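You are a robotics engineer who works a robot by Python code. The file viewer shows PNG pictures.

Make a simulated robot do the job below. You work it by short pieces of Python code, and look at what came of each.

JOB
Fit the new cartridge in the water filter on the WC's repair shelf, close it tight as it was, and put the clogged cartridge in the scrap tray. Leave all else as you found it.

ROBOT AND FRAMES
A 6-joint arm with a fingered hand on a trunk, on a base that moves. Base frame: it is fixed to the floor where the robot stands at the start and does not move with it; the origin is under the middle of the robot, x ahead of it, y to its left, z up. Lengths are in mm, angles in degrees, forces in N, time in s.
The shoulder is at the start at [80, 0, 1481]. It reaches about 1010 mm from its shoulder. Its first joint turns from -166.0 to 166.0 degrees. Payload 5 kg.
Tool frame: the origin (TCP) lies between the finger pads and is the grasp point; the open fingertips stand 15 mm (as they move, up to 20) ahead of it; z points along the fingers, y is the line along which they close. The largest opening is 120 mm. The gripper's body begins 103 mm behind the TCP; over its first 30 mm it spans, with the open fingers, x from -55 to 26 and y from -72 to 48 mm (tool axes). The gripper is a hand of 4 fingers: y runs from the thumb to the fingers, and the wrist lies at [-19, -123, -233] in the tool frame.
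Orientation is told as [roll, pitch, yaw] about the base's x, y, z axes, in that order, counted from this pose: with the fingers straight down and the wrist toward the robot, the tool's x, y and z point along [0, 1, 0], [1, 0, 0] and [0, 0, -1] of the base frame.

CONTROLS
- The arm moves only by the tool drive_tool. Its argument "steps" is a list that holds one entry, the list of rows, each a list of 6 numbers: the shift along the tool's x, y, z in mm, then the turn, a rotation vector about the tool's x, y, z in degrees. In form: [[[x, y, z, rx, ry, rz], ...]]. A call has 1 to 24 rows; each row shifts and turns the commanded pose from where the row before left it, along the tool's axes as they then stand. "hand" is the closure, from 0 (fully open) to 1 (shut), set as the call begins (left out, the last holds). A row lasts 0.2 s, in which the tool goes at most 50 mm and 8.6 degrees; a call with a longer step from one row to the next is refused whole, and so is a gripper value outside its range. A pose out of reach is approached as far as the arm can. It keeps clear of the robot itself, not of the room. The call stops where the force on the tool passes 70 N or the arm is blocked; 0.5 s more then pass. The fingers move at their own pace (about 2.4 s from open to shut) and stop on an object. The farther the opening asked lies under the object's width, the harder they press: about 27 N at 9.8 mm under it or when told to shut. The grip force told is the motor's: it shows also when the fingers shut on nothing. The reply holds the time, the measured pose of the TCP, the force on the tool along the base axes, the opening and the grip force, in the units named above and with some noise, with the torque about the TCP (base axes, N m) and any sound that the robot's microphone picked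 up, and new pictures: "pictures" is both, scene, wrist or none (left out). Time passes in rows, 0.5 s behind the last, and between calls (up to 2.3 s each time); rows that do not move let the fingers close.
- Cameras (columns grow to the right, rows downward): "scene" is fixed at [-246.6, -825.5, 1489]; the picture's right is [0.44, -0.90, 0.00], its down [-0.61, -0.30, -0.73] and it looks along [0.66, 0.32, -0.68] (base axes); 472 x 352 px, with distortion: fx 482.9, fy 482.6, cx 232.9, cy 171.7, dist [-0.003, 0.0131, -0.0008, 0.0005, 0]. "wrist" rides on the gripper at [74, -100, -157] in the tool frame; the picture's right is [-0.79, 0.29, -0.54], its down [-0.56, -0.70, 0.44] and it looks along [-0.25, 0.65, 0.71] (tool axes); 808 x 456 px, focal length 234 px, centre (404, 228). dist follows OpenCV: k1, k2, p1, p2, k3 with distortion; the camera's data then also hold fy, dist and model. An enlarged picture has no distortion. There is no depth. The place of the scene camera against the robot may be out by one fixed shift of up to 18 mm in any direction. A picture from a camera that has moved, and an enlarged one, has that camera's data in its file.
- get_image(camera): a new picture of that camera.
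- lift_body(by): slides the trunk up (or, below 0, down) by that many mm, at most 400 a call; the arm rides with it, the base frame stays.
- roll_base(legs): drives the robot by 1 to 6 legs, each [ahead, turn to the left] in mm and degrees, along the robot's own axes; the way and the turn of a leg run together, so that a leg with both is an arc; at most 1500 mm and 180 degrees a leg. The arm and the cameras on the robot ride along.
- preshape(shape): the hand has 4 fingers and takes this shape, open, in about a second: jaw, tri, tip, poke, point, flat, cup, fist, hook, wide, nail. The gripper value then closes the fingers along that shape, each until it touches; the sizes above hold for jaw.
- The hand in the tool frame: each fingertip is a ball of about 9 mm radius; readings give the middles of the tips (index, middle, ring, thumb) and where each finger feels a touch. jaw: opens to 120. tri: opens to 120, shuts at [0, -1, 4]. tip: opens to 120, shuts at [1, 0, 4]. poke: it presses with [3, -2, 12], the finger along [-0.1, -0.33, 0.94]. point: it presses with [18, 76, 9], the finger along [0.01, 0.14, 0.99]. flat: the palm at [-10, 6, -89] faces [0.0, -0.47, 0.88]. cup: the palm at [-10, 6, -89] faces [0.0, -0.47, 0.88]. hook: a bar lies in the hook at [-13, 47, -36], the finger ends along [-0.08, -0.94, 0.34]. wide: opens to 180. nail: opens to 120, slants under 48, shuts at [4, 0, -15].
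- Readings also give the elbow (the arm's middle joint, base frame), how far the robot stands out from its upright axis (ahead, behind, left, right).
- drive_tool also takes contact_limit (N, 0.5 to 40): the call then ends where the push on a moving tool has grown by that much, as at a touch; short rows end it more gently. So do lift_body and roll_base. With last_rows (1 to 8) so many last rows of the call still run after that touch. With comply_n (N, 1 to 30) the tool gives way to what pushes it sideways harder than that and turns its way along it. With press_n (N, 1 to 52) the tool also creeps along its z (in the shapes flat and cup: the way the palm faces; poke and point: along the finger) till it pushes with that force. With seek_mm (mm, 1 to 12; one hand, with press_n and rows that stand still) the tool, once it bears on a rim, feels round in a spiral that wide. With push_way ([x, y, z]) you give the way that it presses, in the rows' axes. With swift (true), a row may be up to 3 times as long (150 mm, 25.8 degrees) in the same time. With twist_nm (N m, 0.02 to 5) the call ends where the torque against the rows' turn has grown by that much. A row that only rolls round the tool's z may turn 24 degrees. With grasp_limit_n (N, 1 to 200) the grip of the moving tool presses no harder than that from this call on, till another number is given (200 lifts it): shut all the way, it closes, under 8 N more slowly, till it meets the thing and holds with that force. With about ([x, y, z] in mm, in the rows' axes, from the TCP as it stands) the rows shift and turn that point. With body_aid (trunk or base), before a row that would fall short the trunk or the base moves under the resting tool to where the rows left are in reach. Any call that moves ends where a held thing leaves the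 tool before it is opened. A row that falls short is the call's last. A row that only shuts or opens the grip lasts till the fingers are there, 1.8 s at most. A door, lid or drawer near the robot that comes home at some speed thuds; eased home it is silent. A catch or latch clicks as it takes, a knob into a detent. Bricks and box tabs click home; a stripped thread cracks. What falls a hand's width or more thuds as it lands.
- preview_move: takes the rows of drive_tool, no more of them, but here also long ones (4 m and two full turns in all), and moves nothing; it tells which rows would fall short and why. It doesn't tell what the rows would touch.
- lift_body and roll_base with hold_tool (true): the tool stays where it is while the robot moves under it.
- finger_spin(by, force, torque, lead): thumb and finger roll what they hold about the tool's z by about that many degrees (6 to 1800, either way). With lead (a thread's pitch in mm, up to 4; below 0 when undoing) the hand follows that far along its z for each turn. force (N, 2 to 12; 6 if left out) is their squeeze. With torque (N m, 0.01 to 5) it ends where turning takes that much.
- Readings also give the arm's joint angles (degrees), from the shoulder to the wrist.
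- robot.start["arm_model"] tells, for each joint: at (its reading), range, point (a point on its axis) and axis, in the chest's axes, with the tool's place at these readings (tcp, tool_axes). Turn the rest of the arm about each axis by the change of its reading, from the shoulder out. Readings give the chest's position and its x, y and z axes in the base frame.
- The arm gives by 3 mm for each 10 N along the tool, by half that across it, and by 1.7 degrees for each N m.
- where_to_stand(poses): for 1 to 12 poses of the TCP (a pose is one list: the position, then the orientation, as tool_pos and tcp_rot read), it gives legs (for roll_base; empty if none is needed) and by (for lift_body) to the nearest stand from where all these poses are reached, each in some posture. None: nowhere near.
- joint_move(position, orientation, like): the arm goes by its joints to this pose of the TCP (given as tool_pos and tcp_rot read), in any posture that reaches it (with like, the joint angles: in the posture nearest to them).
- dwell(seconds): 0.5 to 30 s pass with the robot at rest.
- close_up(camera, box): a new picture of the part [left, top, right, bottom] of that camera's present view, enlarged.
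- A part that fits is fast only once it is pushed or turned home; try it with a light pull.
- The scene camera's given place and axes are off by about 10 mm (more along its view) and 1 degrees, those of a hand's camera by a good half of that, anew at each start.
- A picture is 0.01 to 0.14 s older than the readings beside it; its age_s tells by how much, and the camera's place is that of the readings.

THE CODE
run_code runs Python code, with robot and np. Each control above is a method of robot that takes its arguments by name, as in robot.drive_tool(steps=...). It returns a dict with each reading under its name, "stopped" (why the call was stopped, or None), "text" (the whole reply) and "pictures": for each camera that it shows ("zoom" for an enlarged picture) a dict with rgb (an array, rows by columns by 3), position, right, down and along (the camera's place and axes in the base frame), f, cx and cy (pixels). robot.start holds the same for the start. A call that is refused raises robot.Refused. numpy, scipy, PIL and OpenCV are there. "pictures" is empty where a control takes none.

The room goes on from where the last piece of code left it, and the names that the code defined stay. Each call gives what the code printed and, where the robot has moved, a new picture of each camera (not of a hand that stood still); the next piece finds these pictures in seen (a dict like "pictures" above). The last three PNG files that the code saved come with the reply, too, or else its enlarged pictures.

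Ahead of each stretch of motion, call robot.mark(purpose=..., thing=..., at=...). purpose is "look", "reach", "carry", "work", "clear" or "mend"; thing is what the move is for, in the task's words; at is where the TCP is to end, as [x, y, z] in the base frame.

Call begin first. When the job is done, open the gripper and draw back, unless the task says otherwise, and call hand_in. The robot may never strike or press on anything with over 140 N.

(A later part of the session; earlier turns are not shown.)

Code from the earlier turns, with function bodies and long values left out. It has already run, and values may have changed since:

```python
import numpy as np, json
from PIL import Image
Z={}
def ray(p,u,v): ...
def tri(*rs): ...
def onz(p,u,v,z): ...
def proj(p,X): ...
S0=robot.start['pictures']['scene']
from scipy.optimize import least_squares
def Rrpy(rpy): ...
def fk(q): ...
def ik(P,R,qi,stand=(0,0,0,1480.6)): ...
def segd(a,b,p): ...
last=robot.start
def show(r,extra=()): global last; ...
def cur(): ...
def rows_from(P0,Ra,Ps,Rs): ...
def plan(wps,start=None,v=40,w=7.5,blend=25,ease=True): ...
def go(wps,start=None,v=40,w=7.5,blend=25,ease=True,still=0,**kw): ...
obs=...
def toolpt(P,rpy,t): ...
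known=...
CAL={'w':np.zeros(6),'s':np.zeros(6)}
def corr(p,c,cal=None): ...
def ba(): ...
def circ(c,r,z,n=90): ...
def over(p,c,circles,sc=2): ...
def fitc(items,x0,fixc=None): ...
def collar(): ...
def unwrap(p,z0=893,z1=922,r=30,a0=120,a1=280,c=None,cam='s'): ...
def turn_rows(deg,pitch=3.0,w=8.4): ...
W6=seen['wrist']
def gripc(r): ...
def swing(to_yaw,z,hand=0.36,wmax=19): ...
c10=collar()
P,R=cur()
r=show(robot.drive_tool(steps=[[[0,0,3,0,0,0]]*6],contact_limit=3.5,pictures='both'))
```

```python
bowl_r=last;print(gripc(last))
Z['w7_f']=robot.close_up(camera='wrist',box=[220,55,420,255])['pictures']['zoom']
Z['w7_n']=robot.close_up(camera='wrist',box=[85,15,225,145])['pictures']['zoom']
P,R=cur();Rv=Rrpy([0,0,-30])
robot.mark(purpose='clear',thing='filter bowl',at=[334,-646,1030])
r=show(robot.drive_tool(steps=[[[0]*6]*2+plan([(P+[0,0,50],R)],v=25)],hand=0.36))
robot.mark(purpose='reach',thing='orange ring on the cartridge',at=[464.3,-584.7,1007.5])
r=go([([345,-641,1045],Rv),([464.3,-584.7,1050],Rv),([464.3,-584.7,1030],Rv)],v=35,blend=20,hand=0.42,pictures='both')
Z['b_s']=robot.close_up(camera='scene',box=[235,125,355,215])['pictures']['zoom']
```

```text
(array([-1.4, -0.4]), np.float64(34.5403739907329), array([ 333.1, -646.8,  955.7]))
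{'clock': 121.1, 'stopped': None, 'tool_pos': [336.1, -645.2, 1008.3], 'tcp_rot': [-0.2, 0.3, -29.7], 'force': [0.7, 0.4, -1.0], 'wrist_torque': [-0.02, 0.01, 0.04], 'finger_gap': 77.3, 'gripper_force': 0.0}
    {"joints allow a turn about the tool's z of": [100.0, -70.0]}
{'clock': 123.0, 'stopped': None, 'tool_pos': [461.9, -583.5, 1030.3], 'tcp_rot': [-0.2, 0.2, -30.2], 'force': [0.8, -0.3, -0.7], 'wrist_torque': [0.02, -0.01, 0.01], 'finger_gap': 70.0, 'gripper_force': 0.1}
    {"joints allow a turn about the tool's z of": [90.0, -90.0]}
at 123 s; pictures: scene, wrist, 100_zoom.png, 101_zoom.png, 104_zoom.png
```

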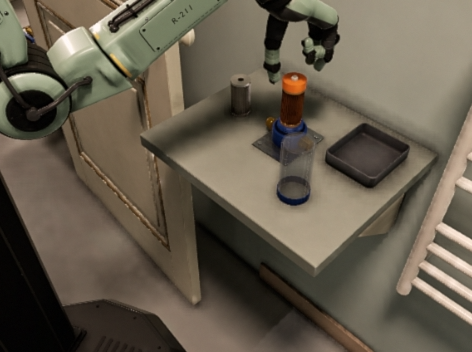

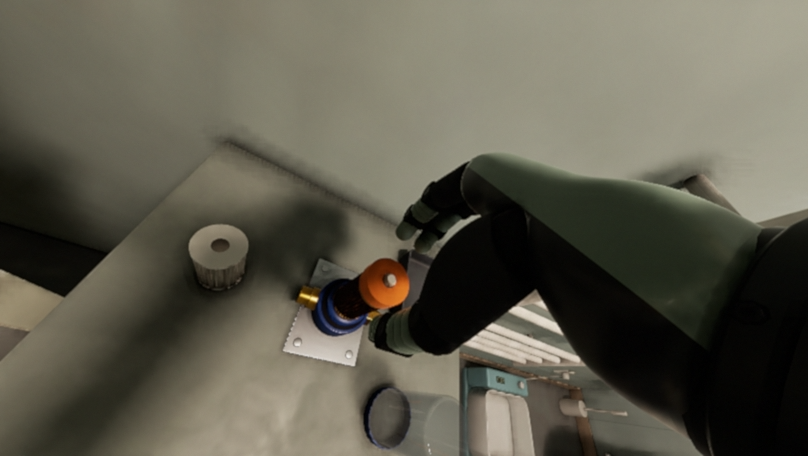

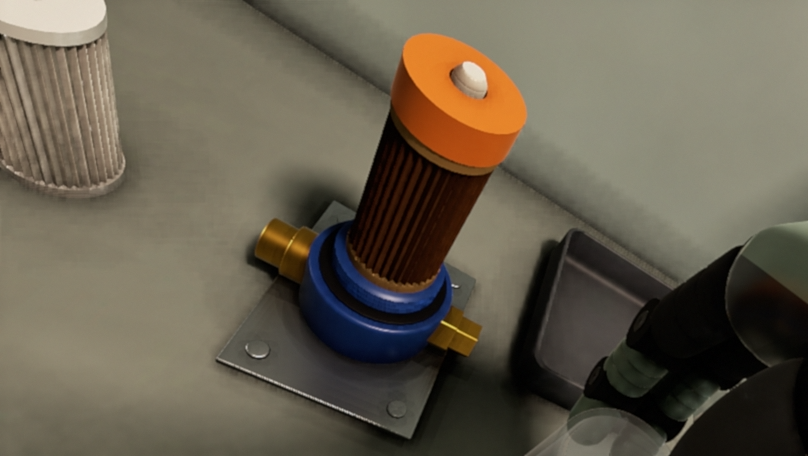

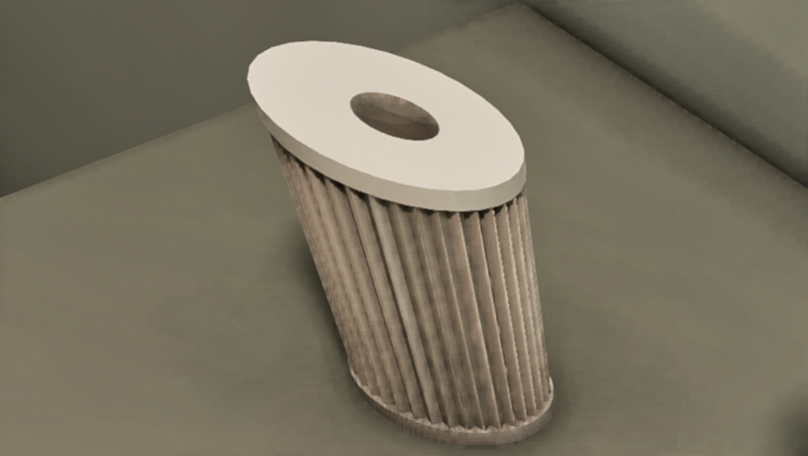

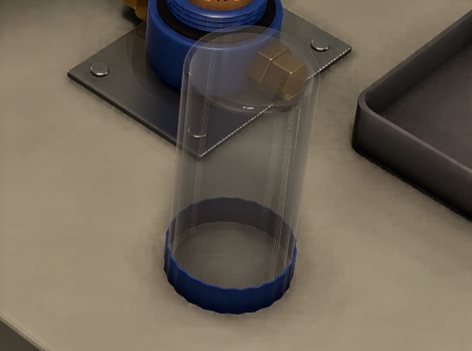

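```python
for k,uv in dict(rod=(473,68),pL=(217,359),pN=(410,437),sL=(257,348),sN=(397,408),pFL=(334,201)).items(): obs[k].append(('w',Z['w7_f'],*uv))
obs['new'].append(('w',Z['w7_n'],395,116))
Z['w8_f']=robot.close_up(camera='wrist',box=[275,245,445,375])['pictures']['zoom']
PT=ba()
print('ring top',fitc([('s',Z['s_top'],[(137,143),(329,150),(232,96),(232,199)]),('w',Z['w4_f'],[(600,158),(456,140),(520,68),(535,229)]),('w',Z['w7_f'],[(402,53),(527,114),(428,33),(500,134),(440,112),(490,56)])],[465,-585,22,1004]))
r=go([([464.3,-584.7,1007.3],Rv)],v=10,hand=0.5)
print(r['fingertips'])
```

```text
rod [ 464.5 -584.8 1012.6] [0.6 3.2 1.3 1.8 0.9 0.8 1.6 3.2]
pL [ 423.7 -523.4  864.3] [0.5 1.6 0.9 1.  0.3 1.2 0.9]
pN [ 394.  -607.5  864.9] [0.1 1.  0.8 0.7 0.7 0.5]
sL [ 430.5 -538.   867. ] [0.2 1.2 0.6 0.8 0.2 0.2 1.6]
sN [ 408.4 -600.2  867.1] [0.4 1.8 0.9 0.6 0.2 0.5]
new [ 514.2 -454.2  942.5] [0.5 1.2 0.5 2.4 0.1 2.8]
pFL [ 535.4 -562.6  866.8] [0.2 1.1 0.1 0.3 0.6]
sFL [ 520.7 -570.1  868. ] [0.2 0.6 0.3 0.3]
pR [ 505.1 -646.3  866.1] [0.2 0.7 0.3 0.3]
sR [ 498.4 -631.9  867.8] [0.1 0.6 0.3 0.2]
farR [ 555.4 -860.3  861. ] [0.3 0.1]
known [-1.4 -0.3]
known [-0.6 -1.2]
known [-0.9 -1.7]
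[4.13, 1.3, 0.23, -0.17, 0.15, 0.2, -9.32, 7.36, 3.85, -0.2, -0.22, 0.01]
ring top (array([ 464.5, -584.7,   22.4, 1009.1]), np.float64(2.6879061697925906))
{'clock': 124.3, 'stopped': None, 'tool_pos': [465.3, -585.6, 1007.3], 'tcp_rot': [0.3, 0.0, -30.1], 'force': [-0.4, 0.3, 0.3], 'wrist_torque': [-0.01, 0.02, 0.03], 'finger_gap': 59.9, 'gripper_force': 0.1}
    {"joints allow a turn about the tool's z of": [90.0, -100.0]}
[[11.6, 38.9, 4.9], [-12.4, 37.9, 5.1], [-32.7, -7.3, -65.8], [0.5, -39.6, 4.2]]
at 124 s; pictures: scene, wrist, 106_zoom.png
```

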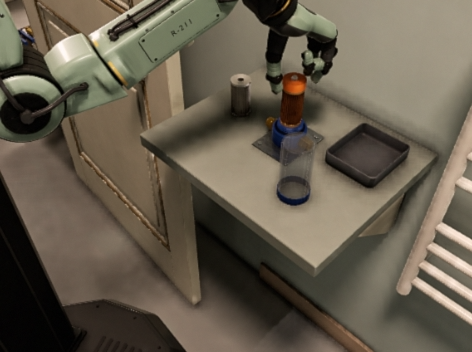

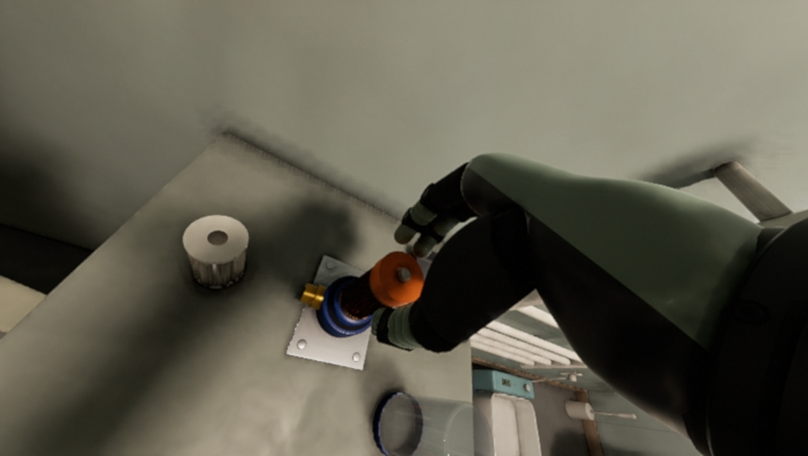

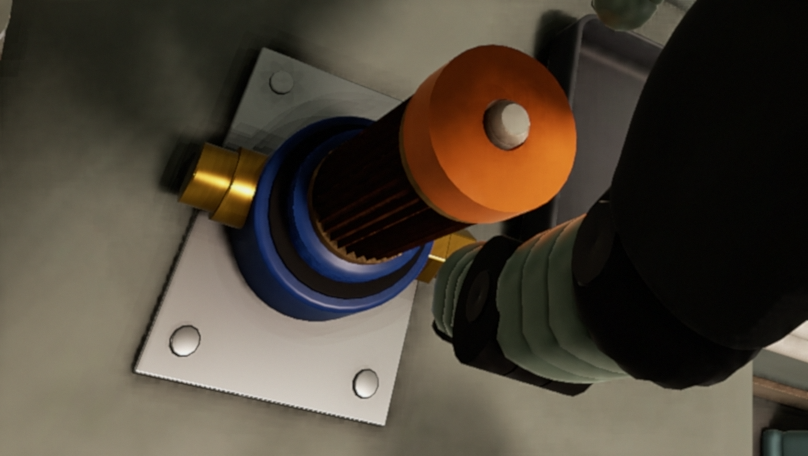

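```python
Z['r_s']=robot.close_up(camera='scene',box=[255,50,334,109])['pictures']['zoom']
Z['r_w']=robot.close_up(camera='wrist',box=[340,215,470,335])['pictures']['zoom']
ring_pre=last
for k,uv in dict(rod=(514,121),pL=(134,371),pN=(385,424),sL=(185,340),sN=(366,383),pFL=(263,47),sFL=(281,82)).items(): obs[k].append(('w',Z['w8_f'],*uv))
# fit again, with a small pose error for each picture and a focal scale
def ba2(pr=True):
    names=list(obs);pics=[]
    for k in names:
        for c,p,u,v in obs[k]:
            key=tuple(np.round(p['position'],0)//4)
            if c=='w' and not any(np.linalg.norm(np.array(p['position'])-q)<2.5 for q in pics): pics.append(np.array(p['position']))
    pid=lambda p:int(np.argmin([np.linalg.norm(np.array(p['position'])-q) for q in pics]))
    n=len(names);x0=np.r_[CAL['w'],CAL['s'],0,0,np.concatenate([PT[k] for k in names]),np.zeros(6*len(pics))]
    def cam(x,c,p):
        cal={'w':x[:6].copy(),'s':x[6:12]}
        if c=='w': i=14+3*n+6*pid(p);cal['w']=cal['w']+x[i:i+6]
        q=corr(p,c,cal);q['f']=q['f']*(1+x[12 if c=='w' else 13]/100)
        if 'fy' in q: q['fy']=q['fy']*(1+x[13]/100)
        return q
    def f(x,pr=False):
        e6=x[14+3*n:].reshape(-1,6)
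        res=[x[:3]/4,x[3:6]/.5,x[6:9]/15,x[9:12]/1.,x[12:14]/1.0,(e6/np.array([.5,.5,.5,.12,.12,.12])).ravel()]
        for i,k in enumerate(names):
            X=x[14+3*i:17+3*i];es=[]
            for c,p,u,v in obs[k]:
                q=cam(x,c,p);d=np.linalg.norm(X-q['position']);e=(proj(q,X)[0]-[u,v])/q['f']*d
                res.append(e/(0.15+d*1.2/q['f']));es.append(np.linalg.norm(e))
            if pr: print(k,X,np.array(es))
        for c,p,u,v,X,sg in known:
            q=cam(x,c,p);d=np.linalg.norm(X-q['position']);e=(proj(q,X)[0]-[u,v])/q['f']*d;res.append(e/sg)
            if pr: print('known',e)
        return np.concatenate(res)
    s=least_squares(f,x0,loss='soft_l1');f(s.x,pr);print(np.round(s.x[:14],2).tolist());print(np.round(s.x[14+3*n:].reshape(-1,6),2).tolist())
    return s.x,{k:s.x[14+3*i:17+3*i] for i,k in enumerate(names)}
xx,PT2=ba2()
```

```text
rod [ 464.2 -585.  1011.8] [0.1 4.3 0.4 0.8 0.6 0.2 0.6 1.7 0.2]
pL [ 423.1 -523.2  862.6] [0.3 0.7 0.2 0.2 0.4 0.9 0.2 0.2]
pN [ 393.4 -607.5  863.3] [0.2 0.4 0.2 0.  0.2 0.1 0.1]
sL [ 430.  -537.8  865.2] [0.2 0.3 0.1 0.1 0.4 0.5 0.5 0.1]
sN [ 407.8 -600.3  865.2] [0.4 0.5 0.2 0.1 0.3 0.1 0.1]
new [ 514.  -454.6  940.5] [0.1 0.3 1.3 0.7 0.2 0.2]
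pFL [ 535.4 -562.8  863.5] [0.5 0.5 0.6 0.1 0.6 0.2]
sFL [ 520.6 -569.9  864.9] [0.3 0.2 0.2 0.5 0.2]
pR [ 505.2 -646.8  863.8] [0.  0.2 0.  0.2]
sR [ 498.4 -632.3  865.5] [0.1 0.2 0.  0.2]
farR [ 555.9 -861.2  857.6] [0.8 0.1]
known [-1.1  0. ]
known [-0.4 -0.8]
known [-0.6 -2.4]
[4.21, -0.34, 2.23, -0.5, -0.02, 0.08, -11.21, 5.59, 1.8, -0.4, -0.13, 0.14, -0.35, 0.08]
[[0.15, -0.08, -0.14, 0.13, 0.11, 0.05], [-0.25, -0.08, 0.31, -0.01, -0.02, -0.0], [0.36, 0.03, -0.49, 0.02, 0.01, -0.06], [-0.02, 0.18, -0.06, -0.08, -0.05, 0.02], [0.12, -0.17, -0.16, -0.01, -0.03, -0.04], [-0.03, 0.52, 0.59, -0.17, 0.04, -0.0], [-0.25, -0.29, 0.08, 0.06, -0.04, 0.04]]
at 124 s; pictures: 109_zoom.png, 110_zoom.png
```

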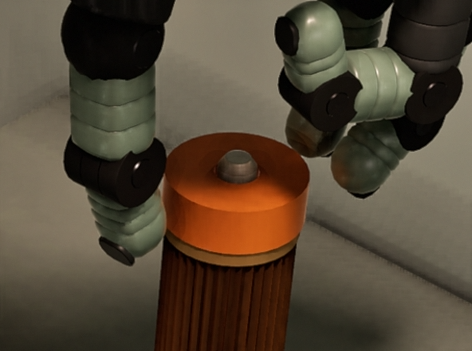

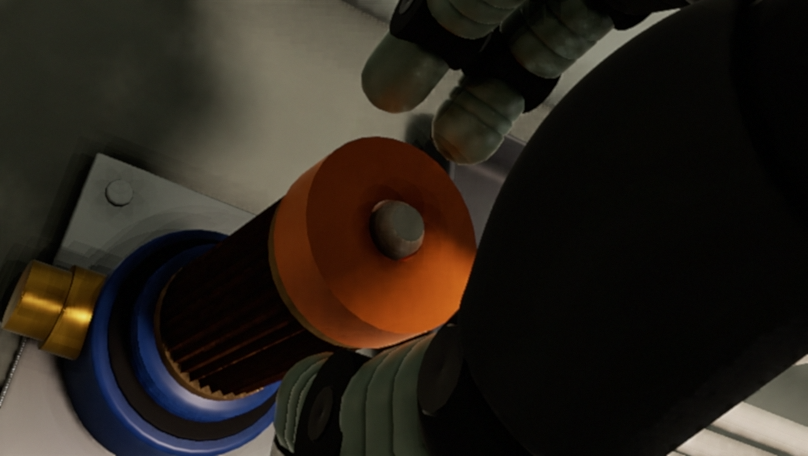

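```python
CAL['w']=xx[:6];CAL['s']=xx[6:12];PT=PT2;FS={'w':1+xx[12]/100,'s':1+xx[13]/100}
_corr=corr
def corr(p,c,cal=None):
    q=_corr(p,c,cal)
    if cal is None:
        q['f']=q['f']*FS[c]
        if 'fy' in q: q['fy']=q['fy']*FS[c]
    return q
C=np.array([464.2,-585.0])
print(proj(corr(Z['r_s'],'s'),[toolpt(last['tool_pos'],last['tcp_rot'],t) for t in last['fingertips']]))
print('ring',fitc([('s',Z['r_s'],[(165,170),(309,174),(237,132),(237,211)]),('w',Z['r_w'],[(378,137),(306,215),(405,335),(350,312),(475,245),(440,160)])],[465,-585,22,1004]))
r=show(robot.drive_tool(steps=[[[0]*6]*3],hand=0.8,grasp_limit_n=10),('fingertips',));print(gripc(r));ring_g=r
robot.mark(purpose='carry',thing='orange ring on the cartridge',at=[359,-518,876])
P,R=cur()
r=show(robot.drive_tool(steps=[plan([(P+[0,0,34],R)],v=6)],contact_limit=10),('fingertips',))
Z['ru_s']=robot.close_up(camera='scene',box=[255,40,334,99])['pictures']['zoom']
Z['ru_w']=robot.close_up(camera='wrist',box=[340,215,470,335])['pictures']['zoom']
```

```text
[[311.6 127. ]
 [359.7 163.8]
 [313.6  28.5]
 [133.2 220.7]]
ring (array([ 465.2, -585.3,   22.1, 1006.7]), np.float64(1.2958399279983546))
{'clock': 126.2, 'stopped': None, 'tool_pos': [465.4, -585.6, 1007.3], 'tcp_rot': [0.3, -0.1, -29.6], 'force': [-0.1, -0.4, 0.2], 'wrist_torque': [-0.03, -0.03, 0.03], 'finger_gap': 34.1, 'gripper_force': 8.9, 'fingertips': [[10.7, 26.5, 5.3], [-10.6, 25.4, 4.8], [-32.7, -6.8, -76.2], [-0.4, -29.7, 3.7]]}
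    {'mean force': [-0.01, 0.09, 0.15], 'touch': [[8.8, 18.5, 4.8], [-7.5, 19.9, 5.0], None, [-0.4, -22.0, 3.5]], "joints allow a turn about the tool's z of": [90.0, -100.0]}
(array([ 1.4, -0.9]), np.float64(28.89209350240993), array([ 465.4, -583.9, 1003.3]))
{'clock': 128.1, 'stopped': None, 'tool_pos': [465.8, -585.8, 1040.3], 'tcp_rot': [0.3, -0.1, -29.6], 'force': [0.3, 0.4, 0.5], 'wrist_torque': [-0.01, -0.03, -0.01], 'finger_gap': 34.8, 'gripper_force': 10.1, 'fingertips': [[11.5, 25.0, 5.2], [-12.1, 26.9, 4.8], [-32.2, -4.2, -78.3], [0.4, -29.2, 3.6]]}
    {'touch': [[8.5, 19.3, 5.1], [-8.1, 20.5, 4.6], None, [0.4, -21.7, 3.7]], "joints allow a turn about the tool's z of": [90.0, -90.0]}
at 128 s; pictures: scene, wrist, 113_zoom.png, 114_zoom.png
```

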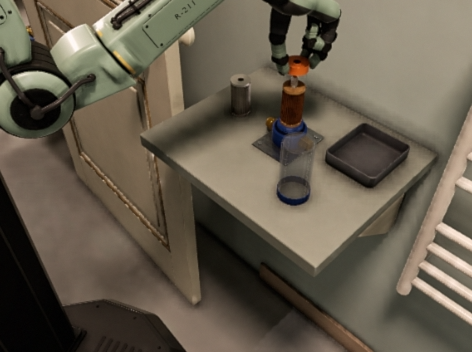

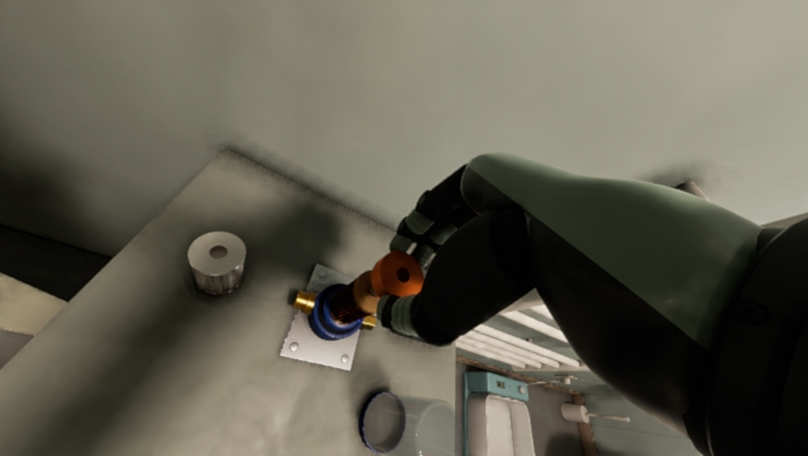

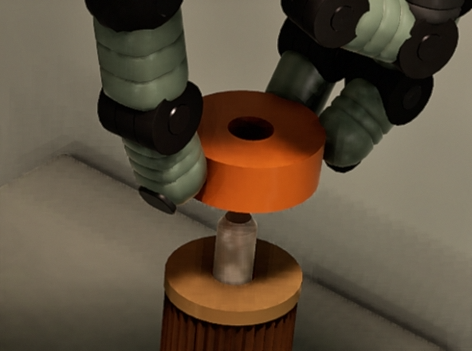

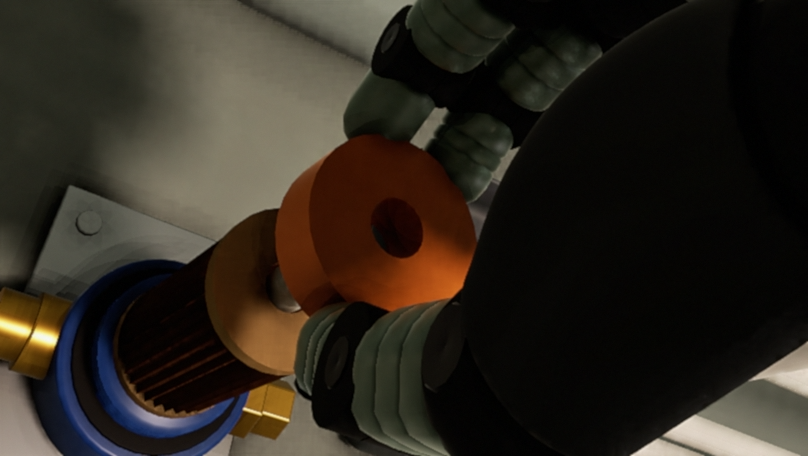

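```python
P,R=cur()
r=go([([410,-545,1035],R),([362,-512,950],R),([362,-512,884],R)],v=35,blend=30)
r=show(robot.drive_tool(steps=[[[0,0,2.5,0,0,0]]*6],contact_limit=2.5,pictures='both'),('fingertips',))
Z['rd_s']=robot.close_up(camera='scene',box=[200,140,279,199])['pictures']['zoom']
Z['rd_w']=robot.close_up(camera='wrist',box=[340,215,470,335])['pictures']['zoom']
```

```text
{'clock': 130.3, 'stopped': None, 'tool_pos': [360.3, -511.0, 883.2], 'tcp_rot': [0.4, 0.0, -29.6], 'force': [-0.6, -0.5, 0.3], 'wrist_torque': [-0.02, 0.04, -0.01], 'finger_gap': 34.3, 'gripper_force': 10.0}
    {'touch': [[8.4, 18.9, 4.8], [-8.5, 19.7, 4.9], None, [-1.2, -22.1, 3.7]], "joints allow a turn about the tool's z of": [110.0, -120.0]}
{'clock': 131.9, 'stopped': "stopped in row 6: the force on the tool changed by as much as was asked; the commanded pose now lies on the row's line, as far along as the tool got", 'tool_pos': [361.4, -511.2, 875.1], 'tcp_rot': [0.4, 0.0, -29.6], 'force': [0.8, 0.8, -0.6], 'wrist_torque': [0.01, 0.06, -0.02], 'finger_gap': 34.2, 'gripper_force': 9.9, 'fingertips': [[11.5, 25.0, 5.2], [-11.9, 25.1, 5.5], [-32.2, -4.2, -78.3], [0.4, -29.7, 2.5]]}
    {'touch': [[8.6, 19.3, 5.1], [-8.3, 20.1, 5.4], None, [-0.9, -22.8, 4.4]], "joints allow a turn about the tool's z of": [120.0, -120.0], 'stopped in row 6': "the force on the tool changed by as much as was asked; the commanded pose now lies on the row's line, as far along as the tool got"}
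at 132 s; pictures: scene, wrist, 118_zoom.png, 119_zoom.png
```

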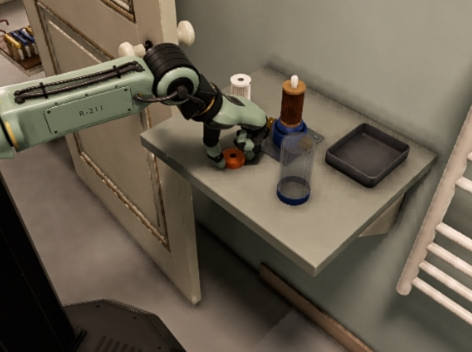

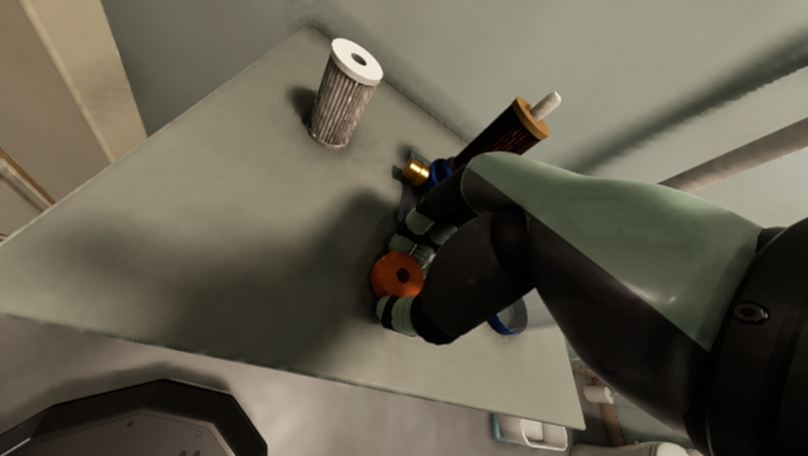

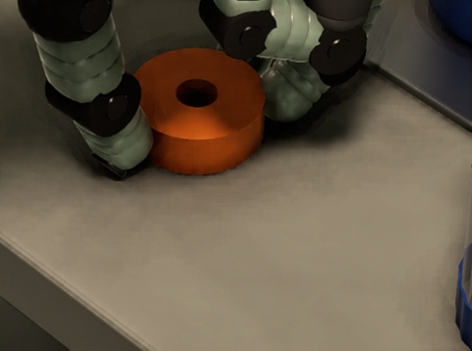

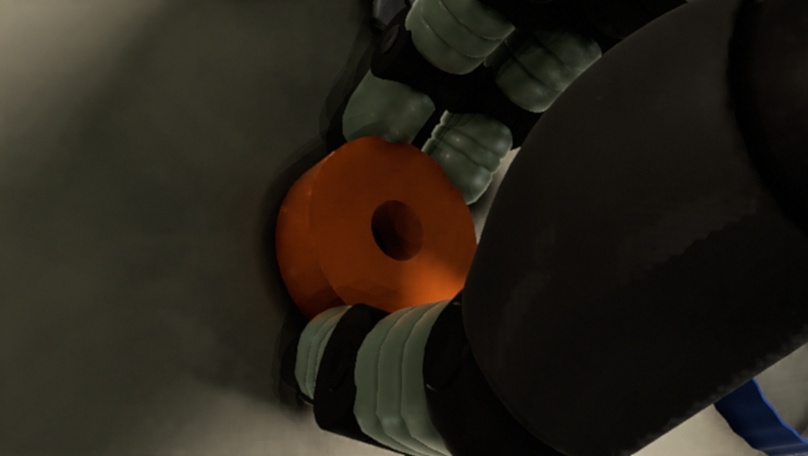

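```python
ring_r=last
sc=corr(Z['s_tray'],'s');wc=corr(Z['w4_t'],'w')
for n,(a,b) in dict(L=((65,157),(420,402)),near=((247,268),(497,245)),R=((393,140),(283,100)),far=((213,47),(163,243))).items():
    print(n,tri(ray(sc,*a),ray(wc,*b)))
Z['w9_n']=robot.close_up(camera='wrist',box=[280,25,420,160])['pictures']['zoom']
Z['w9_r']=robot.close_up(camera='wrist',box=[470,80,590,160])['pictures']['zoom']
P,R=cur()
robot.mark(purpose='clear',thing='orange ring',at=[361,-511,920])
r=show(robot.drive_tool(steps=[[[0]*6]*3+plan([(P+[0,0,30],R)],v=15,ease=False)],hand=0.47))
robot.mark(purpose='reach',thing='clogged cartridge',at=[464.2,-585,980])
r=go([([365,-514,1040],Rv),([464.2,-585,1050],Rv),([464.2,-585,1010],Rv)],v=38,blend=25,pictures='both')
```

```text
L (array([ 436.2, -669.1,  890.4]), [0.10528249134303548, 0.10528249134283402])
near (array([ 401.2, -767.1,  888.6]), [0.29178349937160336, 0.29178349937156317])
R (array([ 520.1, -807.9,  888.4]), [0.3456675442943248, 0.34566754429395974])
far (array([ 552.3, -710.2,  890.3]), [0.04186608277285698, 0.04186608277306603])
{'clock': 134.3, 'stopped': None, 'tool_pos': [361.8, -510.5, 906.7], 'tcp_rot': [0.3, -0.1, -29.6], 'force': [-0.7, 1.1, 0.0], 'wrist_torque': [-0.01, -0.01, 0.01], 'finger_gap': 65.0, 'gripper_force': 0.1}
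    {"joints allow a turn about the tool's z of": [110.0, -110.0]}
{'clock': 136.7, 'stopped': None, 'tool_pos': [463.6, -585.8, 1008.5], 'tcp_rot': [-0.1, 0.0, -30.2], 'force': [-0.9, -0.1, 0.7], 'wrist_torque': [0.01, 0.01, 0.01], 'finger_gap': 64.5, 'gripper_force': 0.0}
    {"joints allow a turn about the tool's z of": [90.0, -100.0]}
at 137 s; pictures: scene, wrist, 121_zoom.png, 122_zoom.png
```

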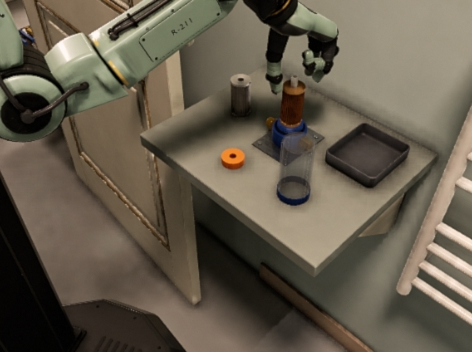

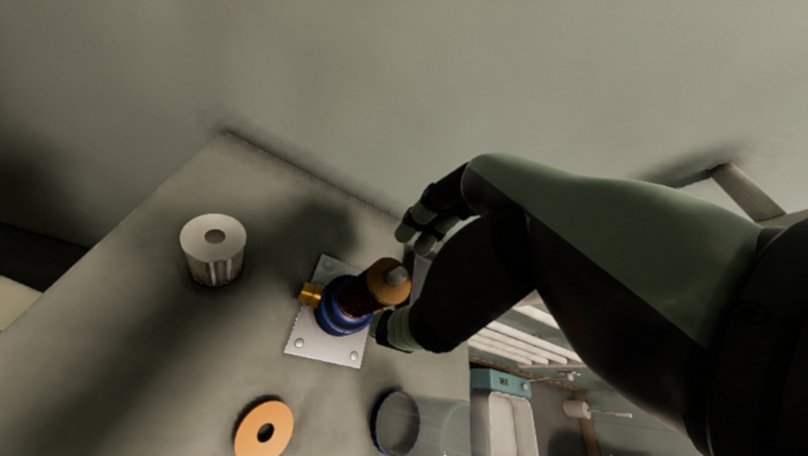

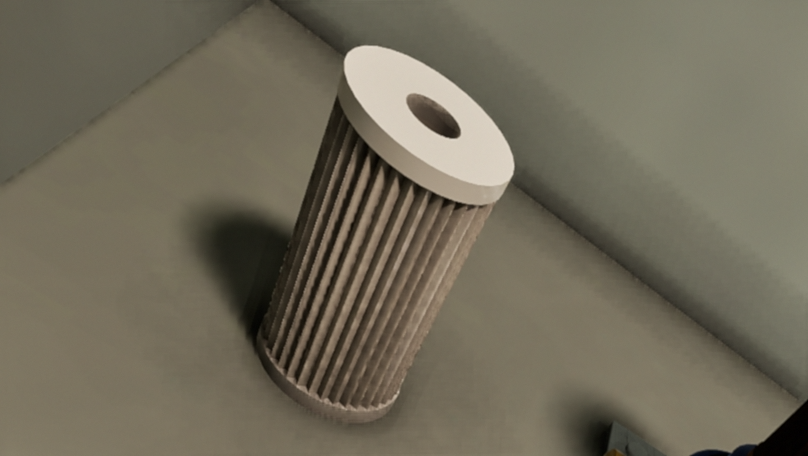

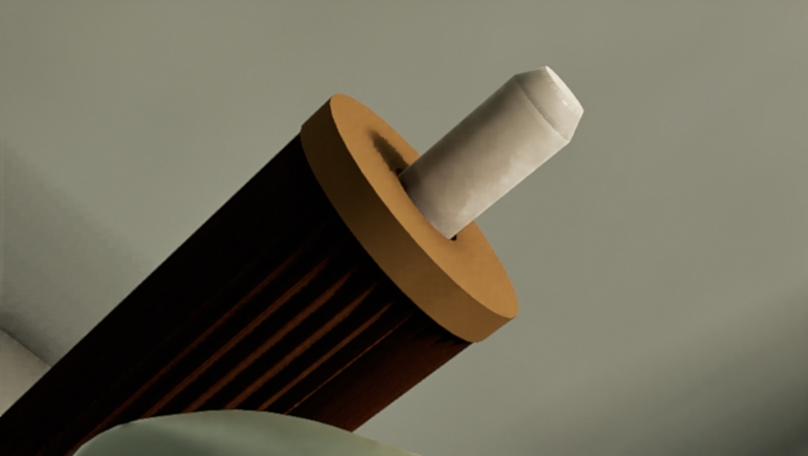

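```python
Z['old_top']=robot.close_up(camera='scene',box=[255,55,334,114])['pictures']['zoom']
Z['old_w']=robot.close_up(camera='wrist',box=[275,245,445,375])['pictures']['zoom']
r=go([([464.2,-585,980],Rv)],v=12,hand=0.52)
r=show(robot.drive_tool(steps=[[[0]*6]*3],hand=0.82,grasp_limit_n=14),('fingertips',));print(gripc(r));old_g=r
robot.mark(purpose='carry',thing='clogged cartridge',at=[477,-739,932])
P,R=cur()
r=show(robot.drive_tool(steps=[plan([(P+[0,0,16],R)],v=5)],contact_limit=12),('fingertips',))
```

```text
{'clock': 137.9, 'stopped': None, 'tool_pos': [463.2, -585.8, 980.7], 'tcp_rot': [-0.1, 0.0, -30.3], 'force': [0.1, -0.1, -0.8], 'wrist_torque': [0.01, -0.03, -0.02], 'finger_gap': 57.2, 'gripper_force': 0.0}
    {"joints allow a turn about the tool's z of": [100.0, -110.0]}
{'clock': 139.6, 'stopped': None, 'tool_pos': [463.5, -585.3, 980.9], 'tcp_rot': [-0.2, 0.0, -30.3], 'force': [0.0, 0.6, -0.3], 'wrist_torque': [-0.01, 0.01, -0.01], 'finger_gap': 33.1, 'gripper_force': 13.5, 'fingertips': [[10.3, 24.7, 4.9], [-10.7, 26.0, 5.9], [-33.4, -7.2, -73.6], [-0.3, -26.9, 3.0]]}
    {'mean force': [-0.09, -0.12, 0.29], 'touch': [[8.0, 19.2, 4.7], [-7.9, 18.8, 5.0], None, [-0.1, -20.1, 3.4]], "joints allow a turn about the tool's z of": [100.0, -110.0]}
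(array([-1.8,  0.3]), np.float64(27.225661856978725), array([ 462.9, -587. ,  976.9]))
{'clock': 140.9, 'stopped': None, 'tool_pos': [464.8, -585.7, 996.9], 'tcp_rot': [-0.2, -0.1, -30.3], 'force': [-0.6, 1.3, -0.4], 'wrist_torque': [-0.05, 0.02, -0.01], 'finger_gap': 32.7, 'gripper_force': 14.4, 'fingertips': [[10.3, 24.7, 4.9], [-10.7, 26.0, 5.9], [-33.3, -5.2, -78.3], [-0.3, -26.9, 3.0]]}
    {'touch': [[7.5, 19.4, 5.4], [-8.1, 19.8, 4.2], None, [-0.7, -20.0, 2.8]], "joints allow a turn about the tool's z of": [100.0, -100.0]}
at 141 s; pictures: scene, wrist, 126_zoom.png, 127_zoom.png
```

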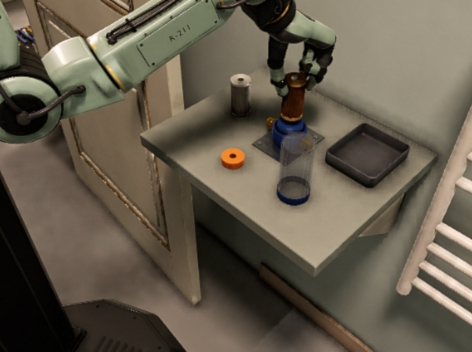

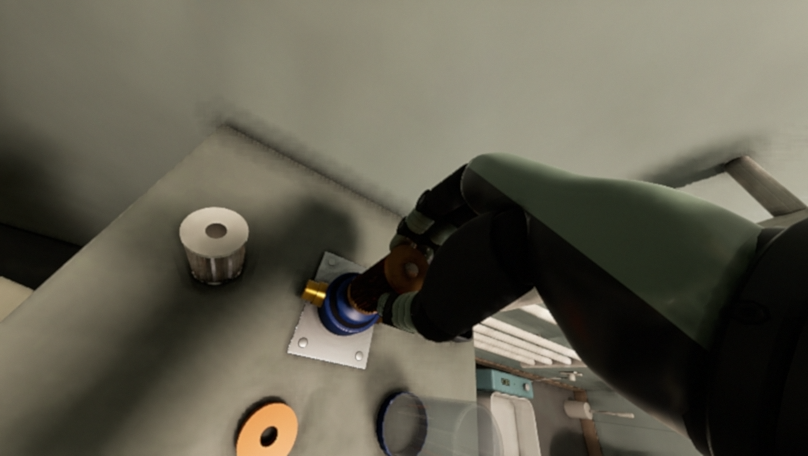

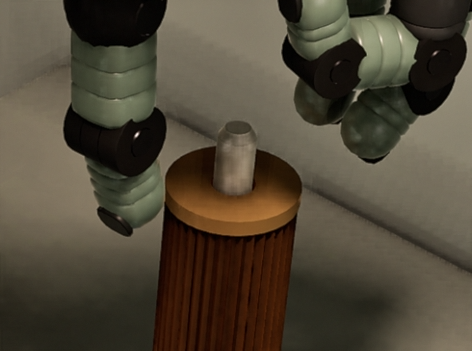

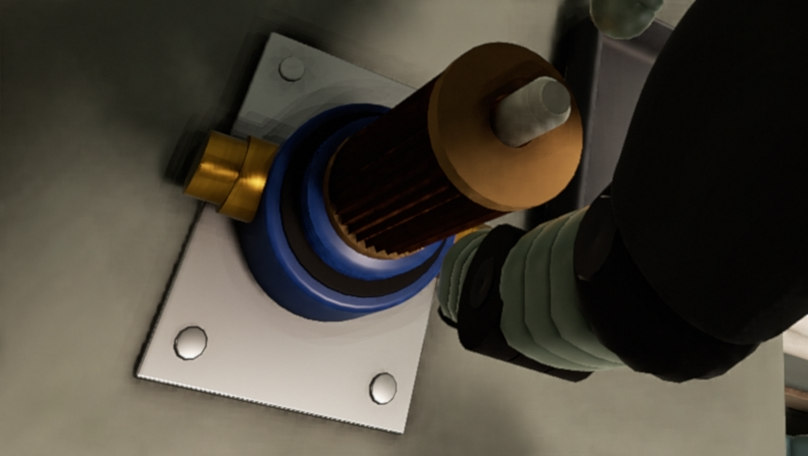

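```python
P,R=cur()
r=go([([P[0]-0.5,P[1]+0.5,1094],R)],v=16)
old_up=r
Z['ou_s']=robot.close_up(camera='scene',box=[255,40,334,99])['pictures']['zoom']
Z['ou_w']=robot.close_up(camera='wrist',box=[300,225,470,345])['pictures']['zoom']
Z['ou_s2']=robot.close_up(camera='scene',box=[235,20,355,170])['pictures']['zoom']
```

```text
{'clock': 142.9, 'stopped': None, 'tool_pos': [464.0, -584.6, 1096.0], 'tcp_rot': [-0.2, -0.1, -30.3], 'force': [0.7, 0.3, -1.0], 'wrist_torque': [0.03, 0.0, 0.05], 'finger_gap': 32.7, 'gripper_force': 13.7}
    {'touch': [[8.6, 18.6, 5.2], [-7.4, 18.7, 4.7], None, [0.4, -20.2, 3.3]], "joints allow a turn about the tool's z of": [70.0, -70.0]}
at 143 s; pictures: scene, wrist, 133_zoom.png, 134_zoom.png, 135_zoom.png
```

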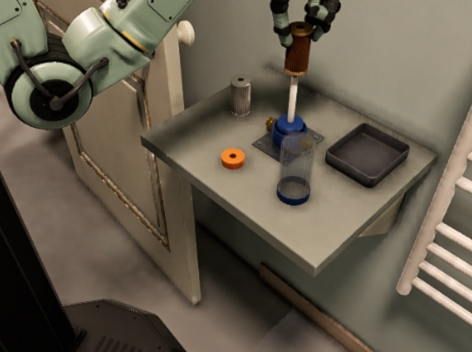

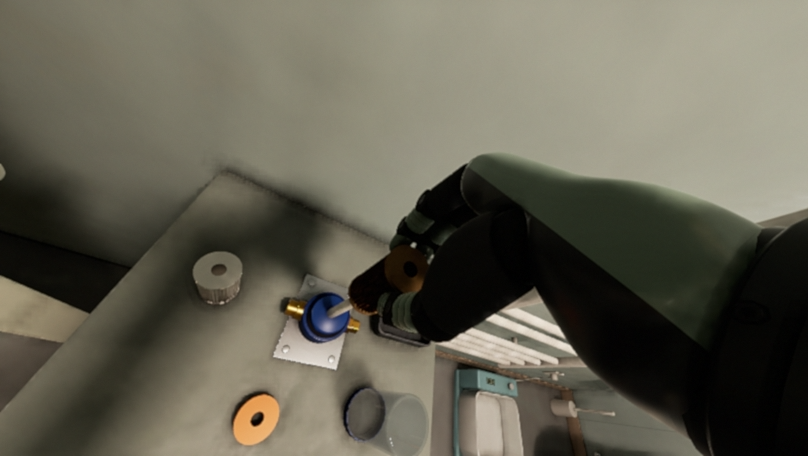

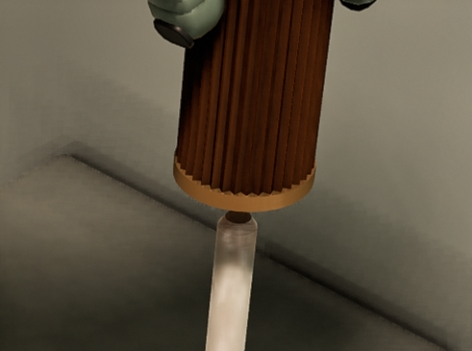

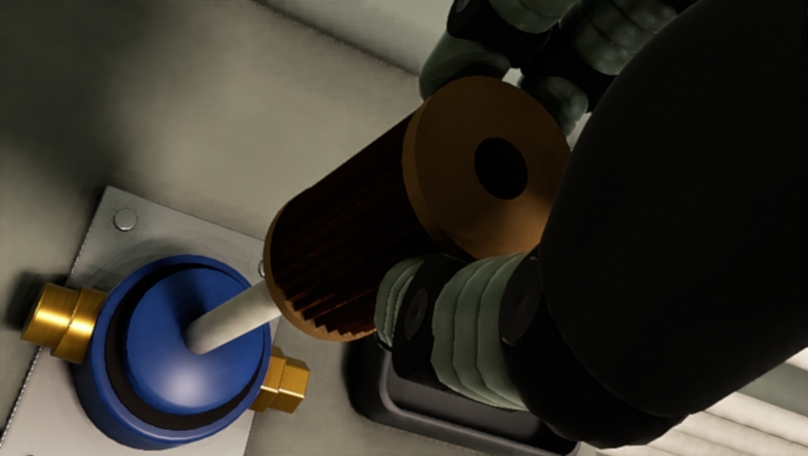

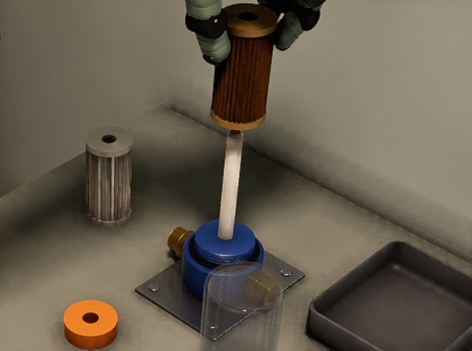

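```python
P,R=cur()
rows=plan([([472,-690,1092],R),([477,-739,1020],R),([477,-739,942],R)],v=35,blend=30)
print(robot.preview_move(steps=[rows])['text'])
r=show(robot.drive_tool(steps=[rows]))
r=show(robot.drive_tool(steps=[[[0,0,3,0,0,0]]*7],contact_limit=3,pictures='both'),('fingertips',))
Z['t_s']=robot.close_up(camera='scene',box=[310,90,430,200])['pictures']['zoom']
```

```text
every row is in reach
fingertips at the last pose, as now bent (base frame): [[505.0, -742.0, 935.0], [494.0, -761.0, 935.0], [457.0, -765.0, 1018.0], [454.0, -726.0, 937.0]]
{'clock': 145.3, 'stopped': None, 'tool_pos': [479.1, -739.8, 939.3], 'tcp_rot': [0.0, 0.2, -30.0], 'force': [-0.1, -0.4, -0.4], 'wrist_torque': [-0.01, -0.03, 0.0], 'finger_gap': 32.8, 'gripper_force': 13.8}
    {'touch': [[9.1, 19.9, 4.9], [-7.6, 18.9, 4.5], None, [0.7, -20.3, 3.8]], "joints allow a turn about the tool's z of": [120.0, -70.0]}
{'clock': 146.7, 'stopped': "stopped in row 4: the force on the tool changed by as much as was asked; the commanded pose now lies on the row's line, as far along as the tool got", 'tool_pos': [478.4, -738.4, 932.5], 'tcp_rot': [0.0, 0.1, -30.1], 'force': [-0.2, -0.1, -0.5], 'wrist_torque': [0.0, -0.01, -0.02], 'finger_gap': 32.5, 'gripper_force': 13.9, 'fingertips': [[10.3, 24.7, 4.9], [-10.7, 26.0, 5.9], [-33.3, -5.2, -78.3], [0.0, -26.6, 2.9]]}
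    {'touch': [[9.3, 20.2, 4.4], [-7.9, 18.3, 4.6], None, [0.3, -19.2, 2.5]], "joints allow a turn about the tool's z of": [120.0, -70.0], 'stopped in row 4': "the force on the tool changed by as much as was asked; the commanded pose now lies on the row's line, as far along as the tool got"}
at 147 s; pictures: scene, wrist, 140_zoom.png
```

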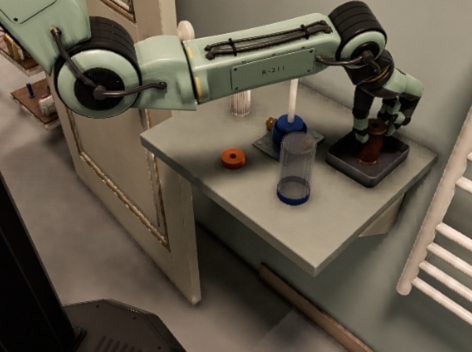

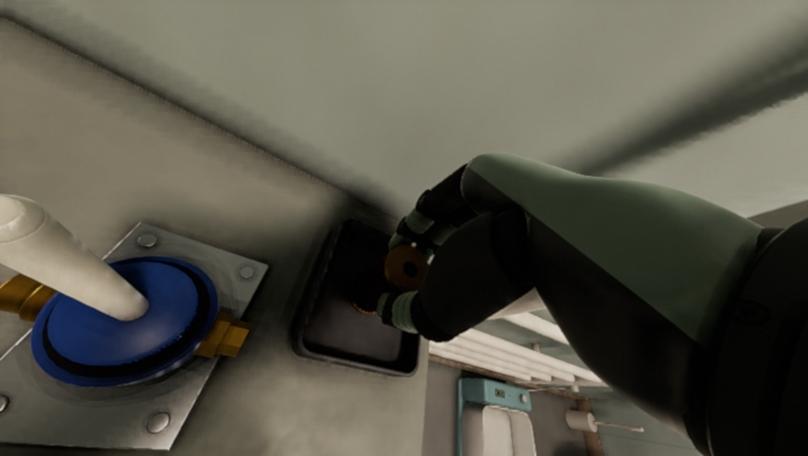

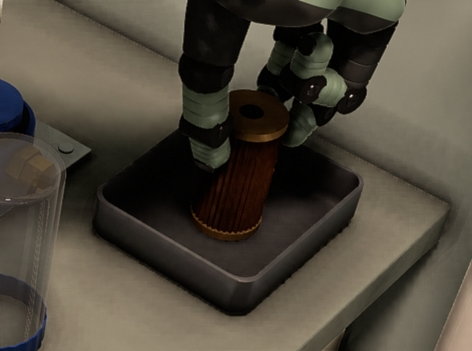

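```python
s0=corr(S0,'s');w6=corr(W6,'w')
print('knob front',tri(ray(s0,127,54),ray(w6,370,66)),'knob back',tri(ray(s0,187,32),ray(w6,437,125)))
for uv in [(393,82),(413,103)]: print('door edge',onz(w6,*uv,1005))
print('shelf L',onz(w6,283,124,859.5))
print('new top',fitc([('s',Z['s_new'],[(160,84),(289,85),(225,49),(224,120)]),('w',Z['w2_n'],[(271,175),(515,170),(395,76),(392,273)]),('w',Z['w9_n'],[(344,62),(368,45),(514,165),(490,186),(400,148),(455,90)])],[515,-454,22,940]))
print(tri(ray(corr(Z['w9_n'],'w'),433.5,116),ray(corr(Z['w6_n'],'w'),436.5,172),ray(corr(Z['w7_n'],'w'),395,116),ray(corr(Z['w2_n'],'w'),396.5,168.5)))
for yaw in (0,10,20):
    print(yaw,'cam',toolpt([514,-454.5,929],[0,0,yaw],[74,-100,-157]),'wrist',toolpt([514,-454.5,929],[0,0,yaw],[-19,-123,-233]))
```

```text
knob front (array([ 449.3, -225.1,  972.8]), [1.7727954029912265, 1.772795402991014]) knob back (array([ 573.2, -296.7,  980.2]), [2.000845467060556, 2.000845467060465])
door edge [ 468.1 -305.7 1005. ]
door edge [ 500.  -328.3 1005. ]
shelf L [ 350.9 -306.   859.5]
new top (array([ 513.8, -454.2,   21.2,  940.5]), np.float64(1.147936370979604))
(array([ 513.8, -453.9,  941.5]), [0.3621863852026636, 0.21514860369012534, 0.5969592222869016, 0.16862054613628866])
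0 cam [ 414.  -380.5 1086. ] wrist [ 391.  -473.5 1162. ]
10 cam [ 402.7 -399.  1086. ] wrist [ 396.2 -494.6 1162. ]
20 cam [ 394.7 -419.2 1086. ] wrist [ 404.9 -514.4 1162. ]
at 147 s; pictures: none, as the robot has not moved
```

```python
P,R=cur();Rn=Rrpy([0,0,10])
robot.mark(purpose='clear',thing='clogged cartridge',at=[478,-738,980])
r=show(robot.drive_tool(steps=[[[0]*6]*3+plan([(P+[0,0,45],R)],v=16,ease=False)],hand=0.47))
robot.mark(purpose='reach',thing='new cartridge',at=[513.8,-454.1,930])
wp=[([480,-730,1055],[0,0,-25]),([508,-490,1058],[0,0,10]),([513.8,-454.1,1015],Rn),([513.8,-454.1,962],Rn)]
print(robot.preview_move(steps=[plan(wp,v=38,blend=28)])['text'])
r=go(wp,v=38,blend=28,pictures='both')
Z['n_w']=robot.close_up(camera='wrist',box=[300,225,470,345])['pictures']['zoom']
```

```text
{'clock': 149.6, 'stopped': None, 'tool_pos': [476.8, -736.7, 976.3], 'tcp_rot': [-0.1, 0.1, -30.1], 'force': [-0.3, 0.0, 0.0], 'wrist_torque': [-0.02, -0.02, 0.01], 'finger_gap': 63.6, 'gripper_force': 0.0}
    {"joints allow a turn about the tool's z of": [130.0, -80.0]}
every row is in reach
fingertips at the last pose, as now bent (base frame): [[553.0, -437.0, 958.0], [557.0, -460.0, 958.0], [512.0, -490.0, 1028.0], [473.0, -464.0, 960.0]]
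{'clock': 152.8, 'stopped': None, 'tool_pos': [513.5, -455.7, 963.2], 'tcp_rot': [0.1, -0.2, 10.2], 'force': [-0.3, 0.6, 0.3], 'wrist_torque': [0.01, -0.01, 0.0], 'finger_gap': 63.6, 'gripper_force': 0.1}
    {"joints allow a turn about the tool's z of": [130.0, -90.0]}
at 153 s; pictures: scene, wrist, 145_zoom.png
```

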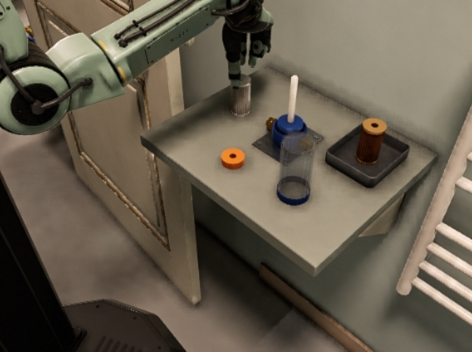

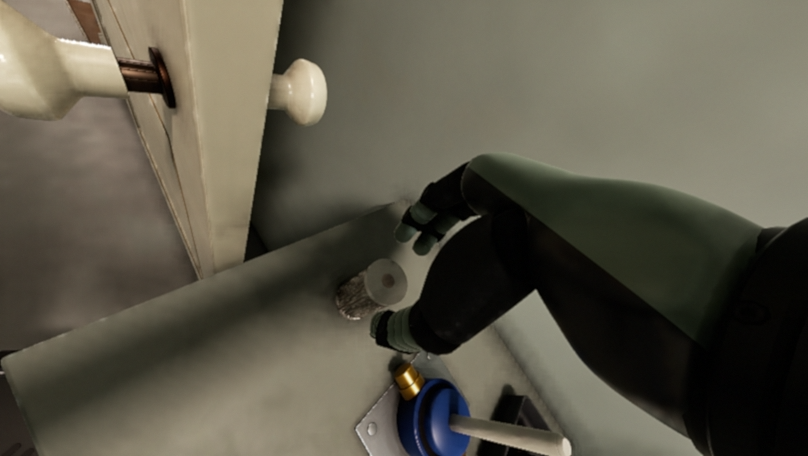

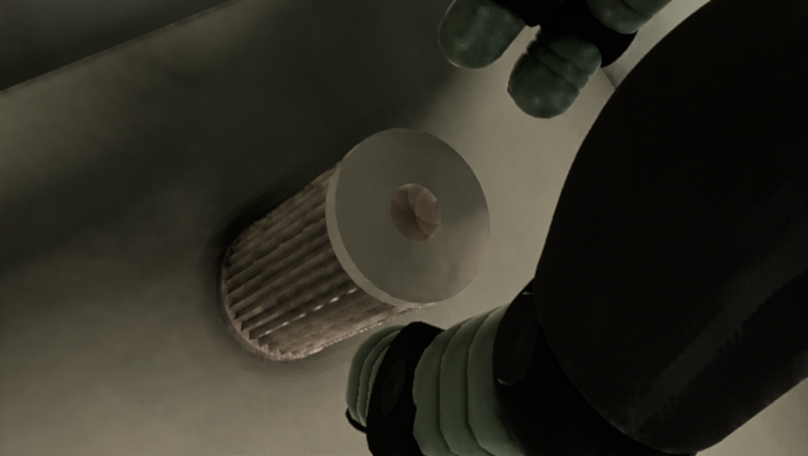

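```python
q=corr(Z['n_w'],'w');Nc=onz(q,416,212,939.8);print(Nc,onz(q,416,212,941))
tgt=(Nc[:2]+np.array([513.8,-454.1]))/2+(Rn@np.array([0,0.6,0]))[:2]
r=go([([tgt[0],tgt[1],929.5],Rn)],v=12,hand=0.53)
r=show(robot.drive_tool(steps=[[[0]*6]*3],hand=0.82,grasp_limit_n=14),('fingertips',));print(gripc(r));new_g=r
Z['ng_w']=robot.close_up(camera='wrist',box=[300,225,470,345])['pictures']['zoom']
```

```text
[ 514.8 -454.1  939.8] [ 514.1 -453.8  941. ]
{'clock': 153.8, 'stopped': None, 'tool_pos': [516.1, -453.3, 928.7], 'tcp_rot': [0.1, -0.1, 9.7], 'force': [1.1, 0.0, 0.4], 'wrist_torque': [-0.01, -0.03, -0.01], 'finger_gap': 55.7, 'gripper_force': 0.0}
    {"joints allow a turn about the tool's z of": [150.0, -140.0]}
{'clock': 155.6, 'stopped': None, 'tool_pos': [516.1, -453.2, 928.8], 'tcp_rot': [0.1, -0.2, 9.7], 'force': [0.4, -0.1, 1.2], 'wrist_torque': [0.04, -0.03, 0.0], 'finger_gap': 32.8, 'gripper_force': 13.9, 'fingertips': [[11.7, 24.2, 4.9], [-11.3, 24.6, 3.4], [-32.9, -7.0, -75.3], [-0.1, -28.0, 2.8]]}
    {'mean force': [0.05, -0.04, 0.09], 'touch': [[10.7, 18.3, 5.5], [-7.9, 19.3, 3.3], None, [0.8, -21.2, 2.8]], "joints allow a turn about the tool's z of": [150.0, -140.0]}
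(array([-0.2, -0.5]), np.float64(27.464258524294756), array([ 515.6, -453.5,  924.8]))
at 156 s; pictures: scene, wrist, 149_zoom.png
```

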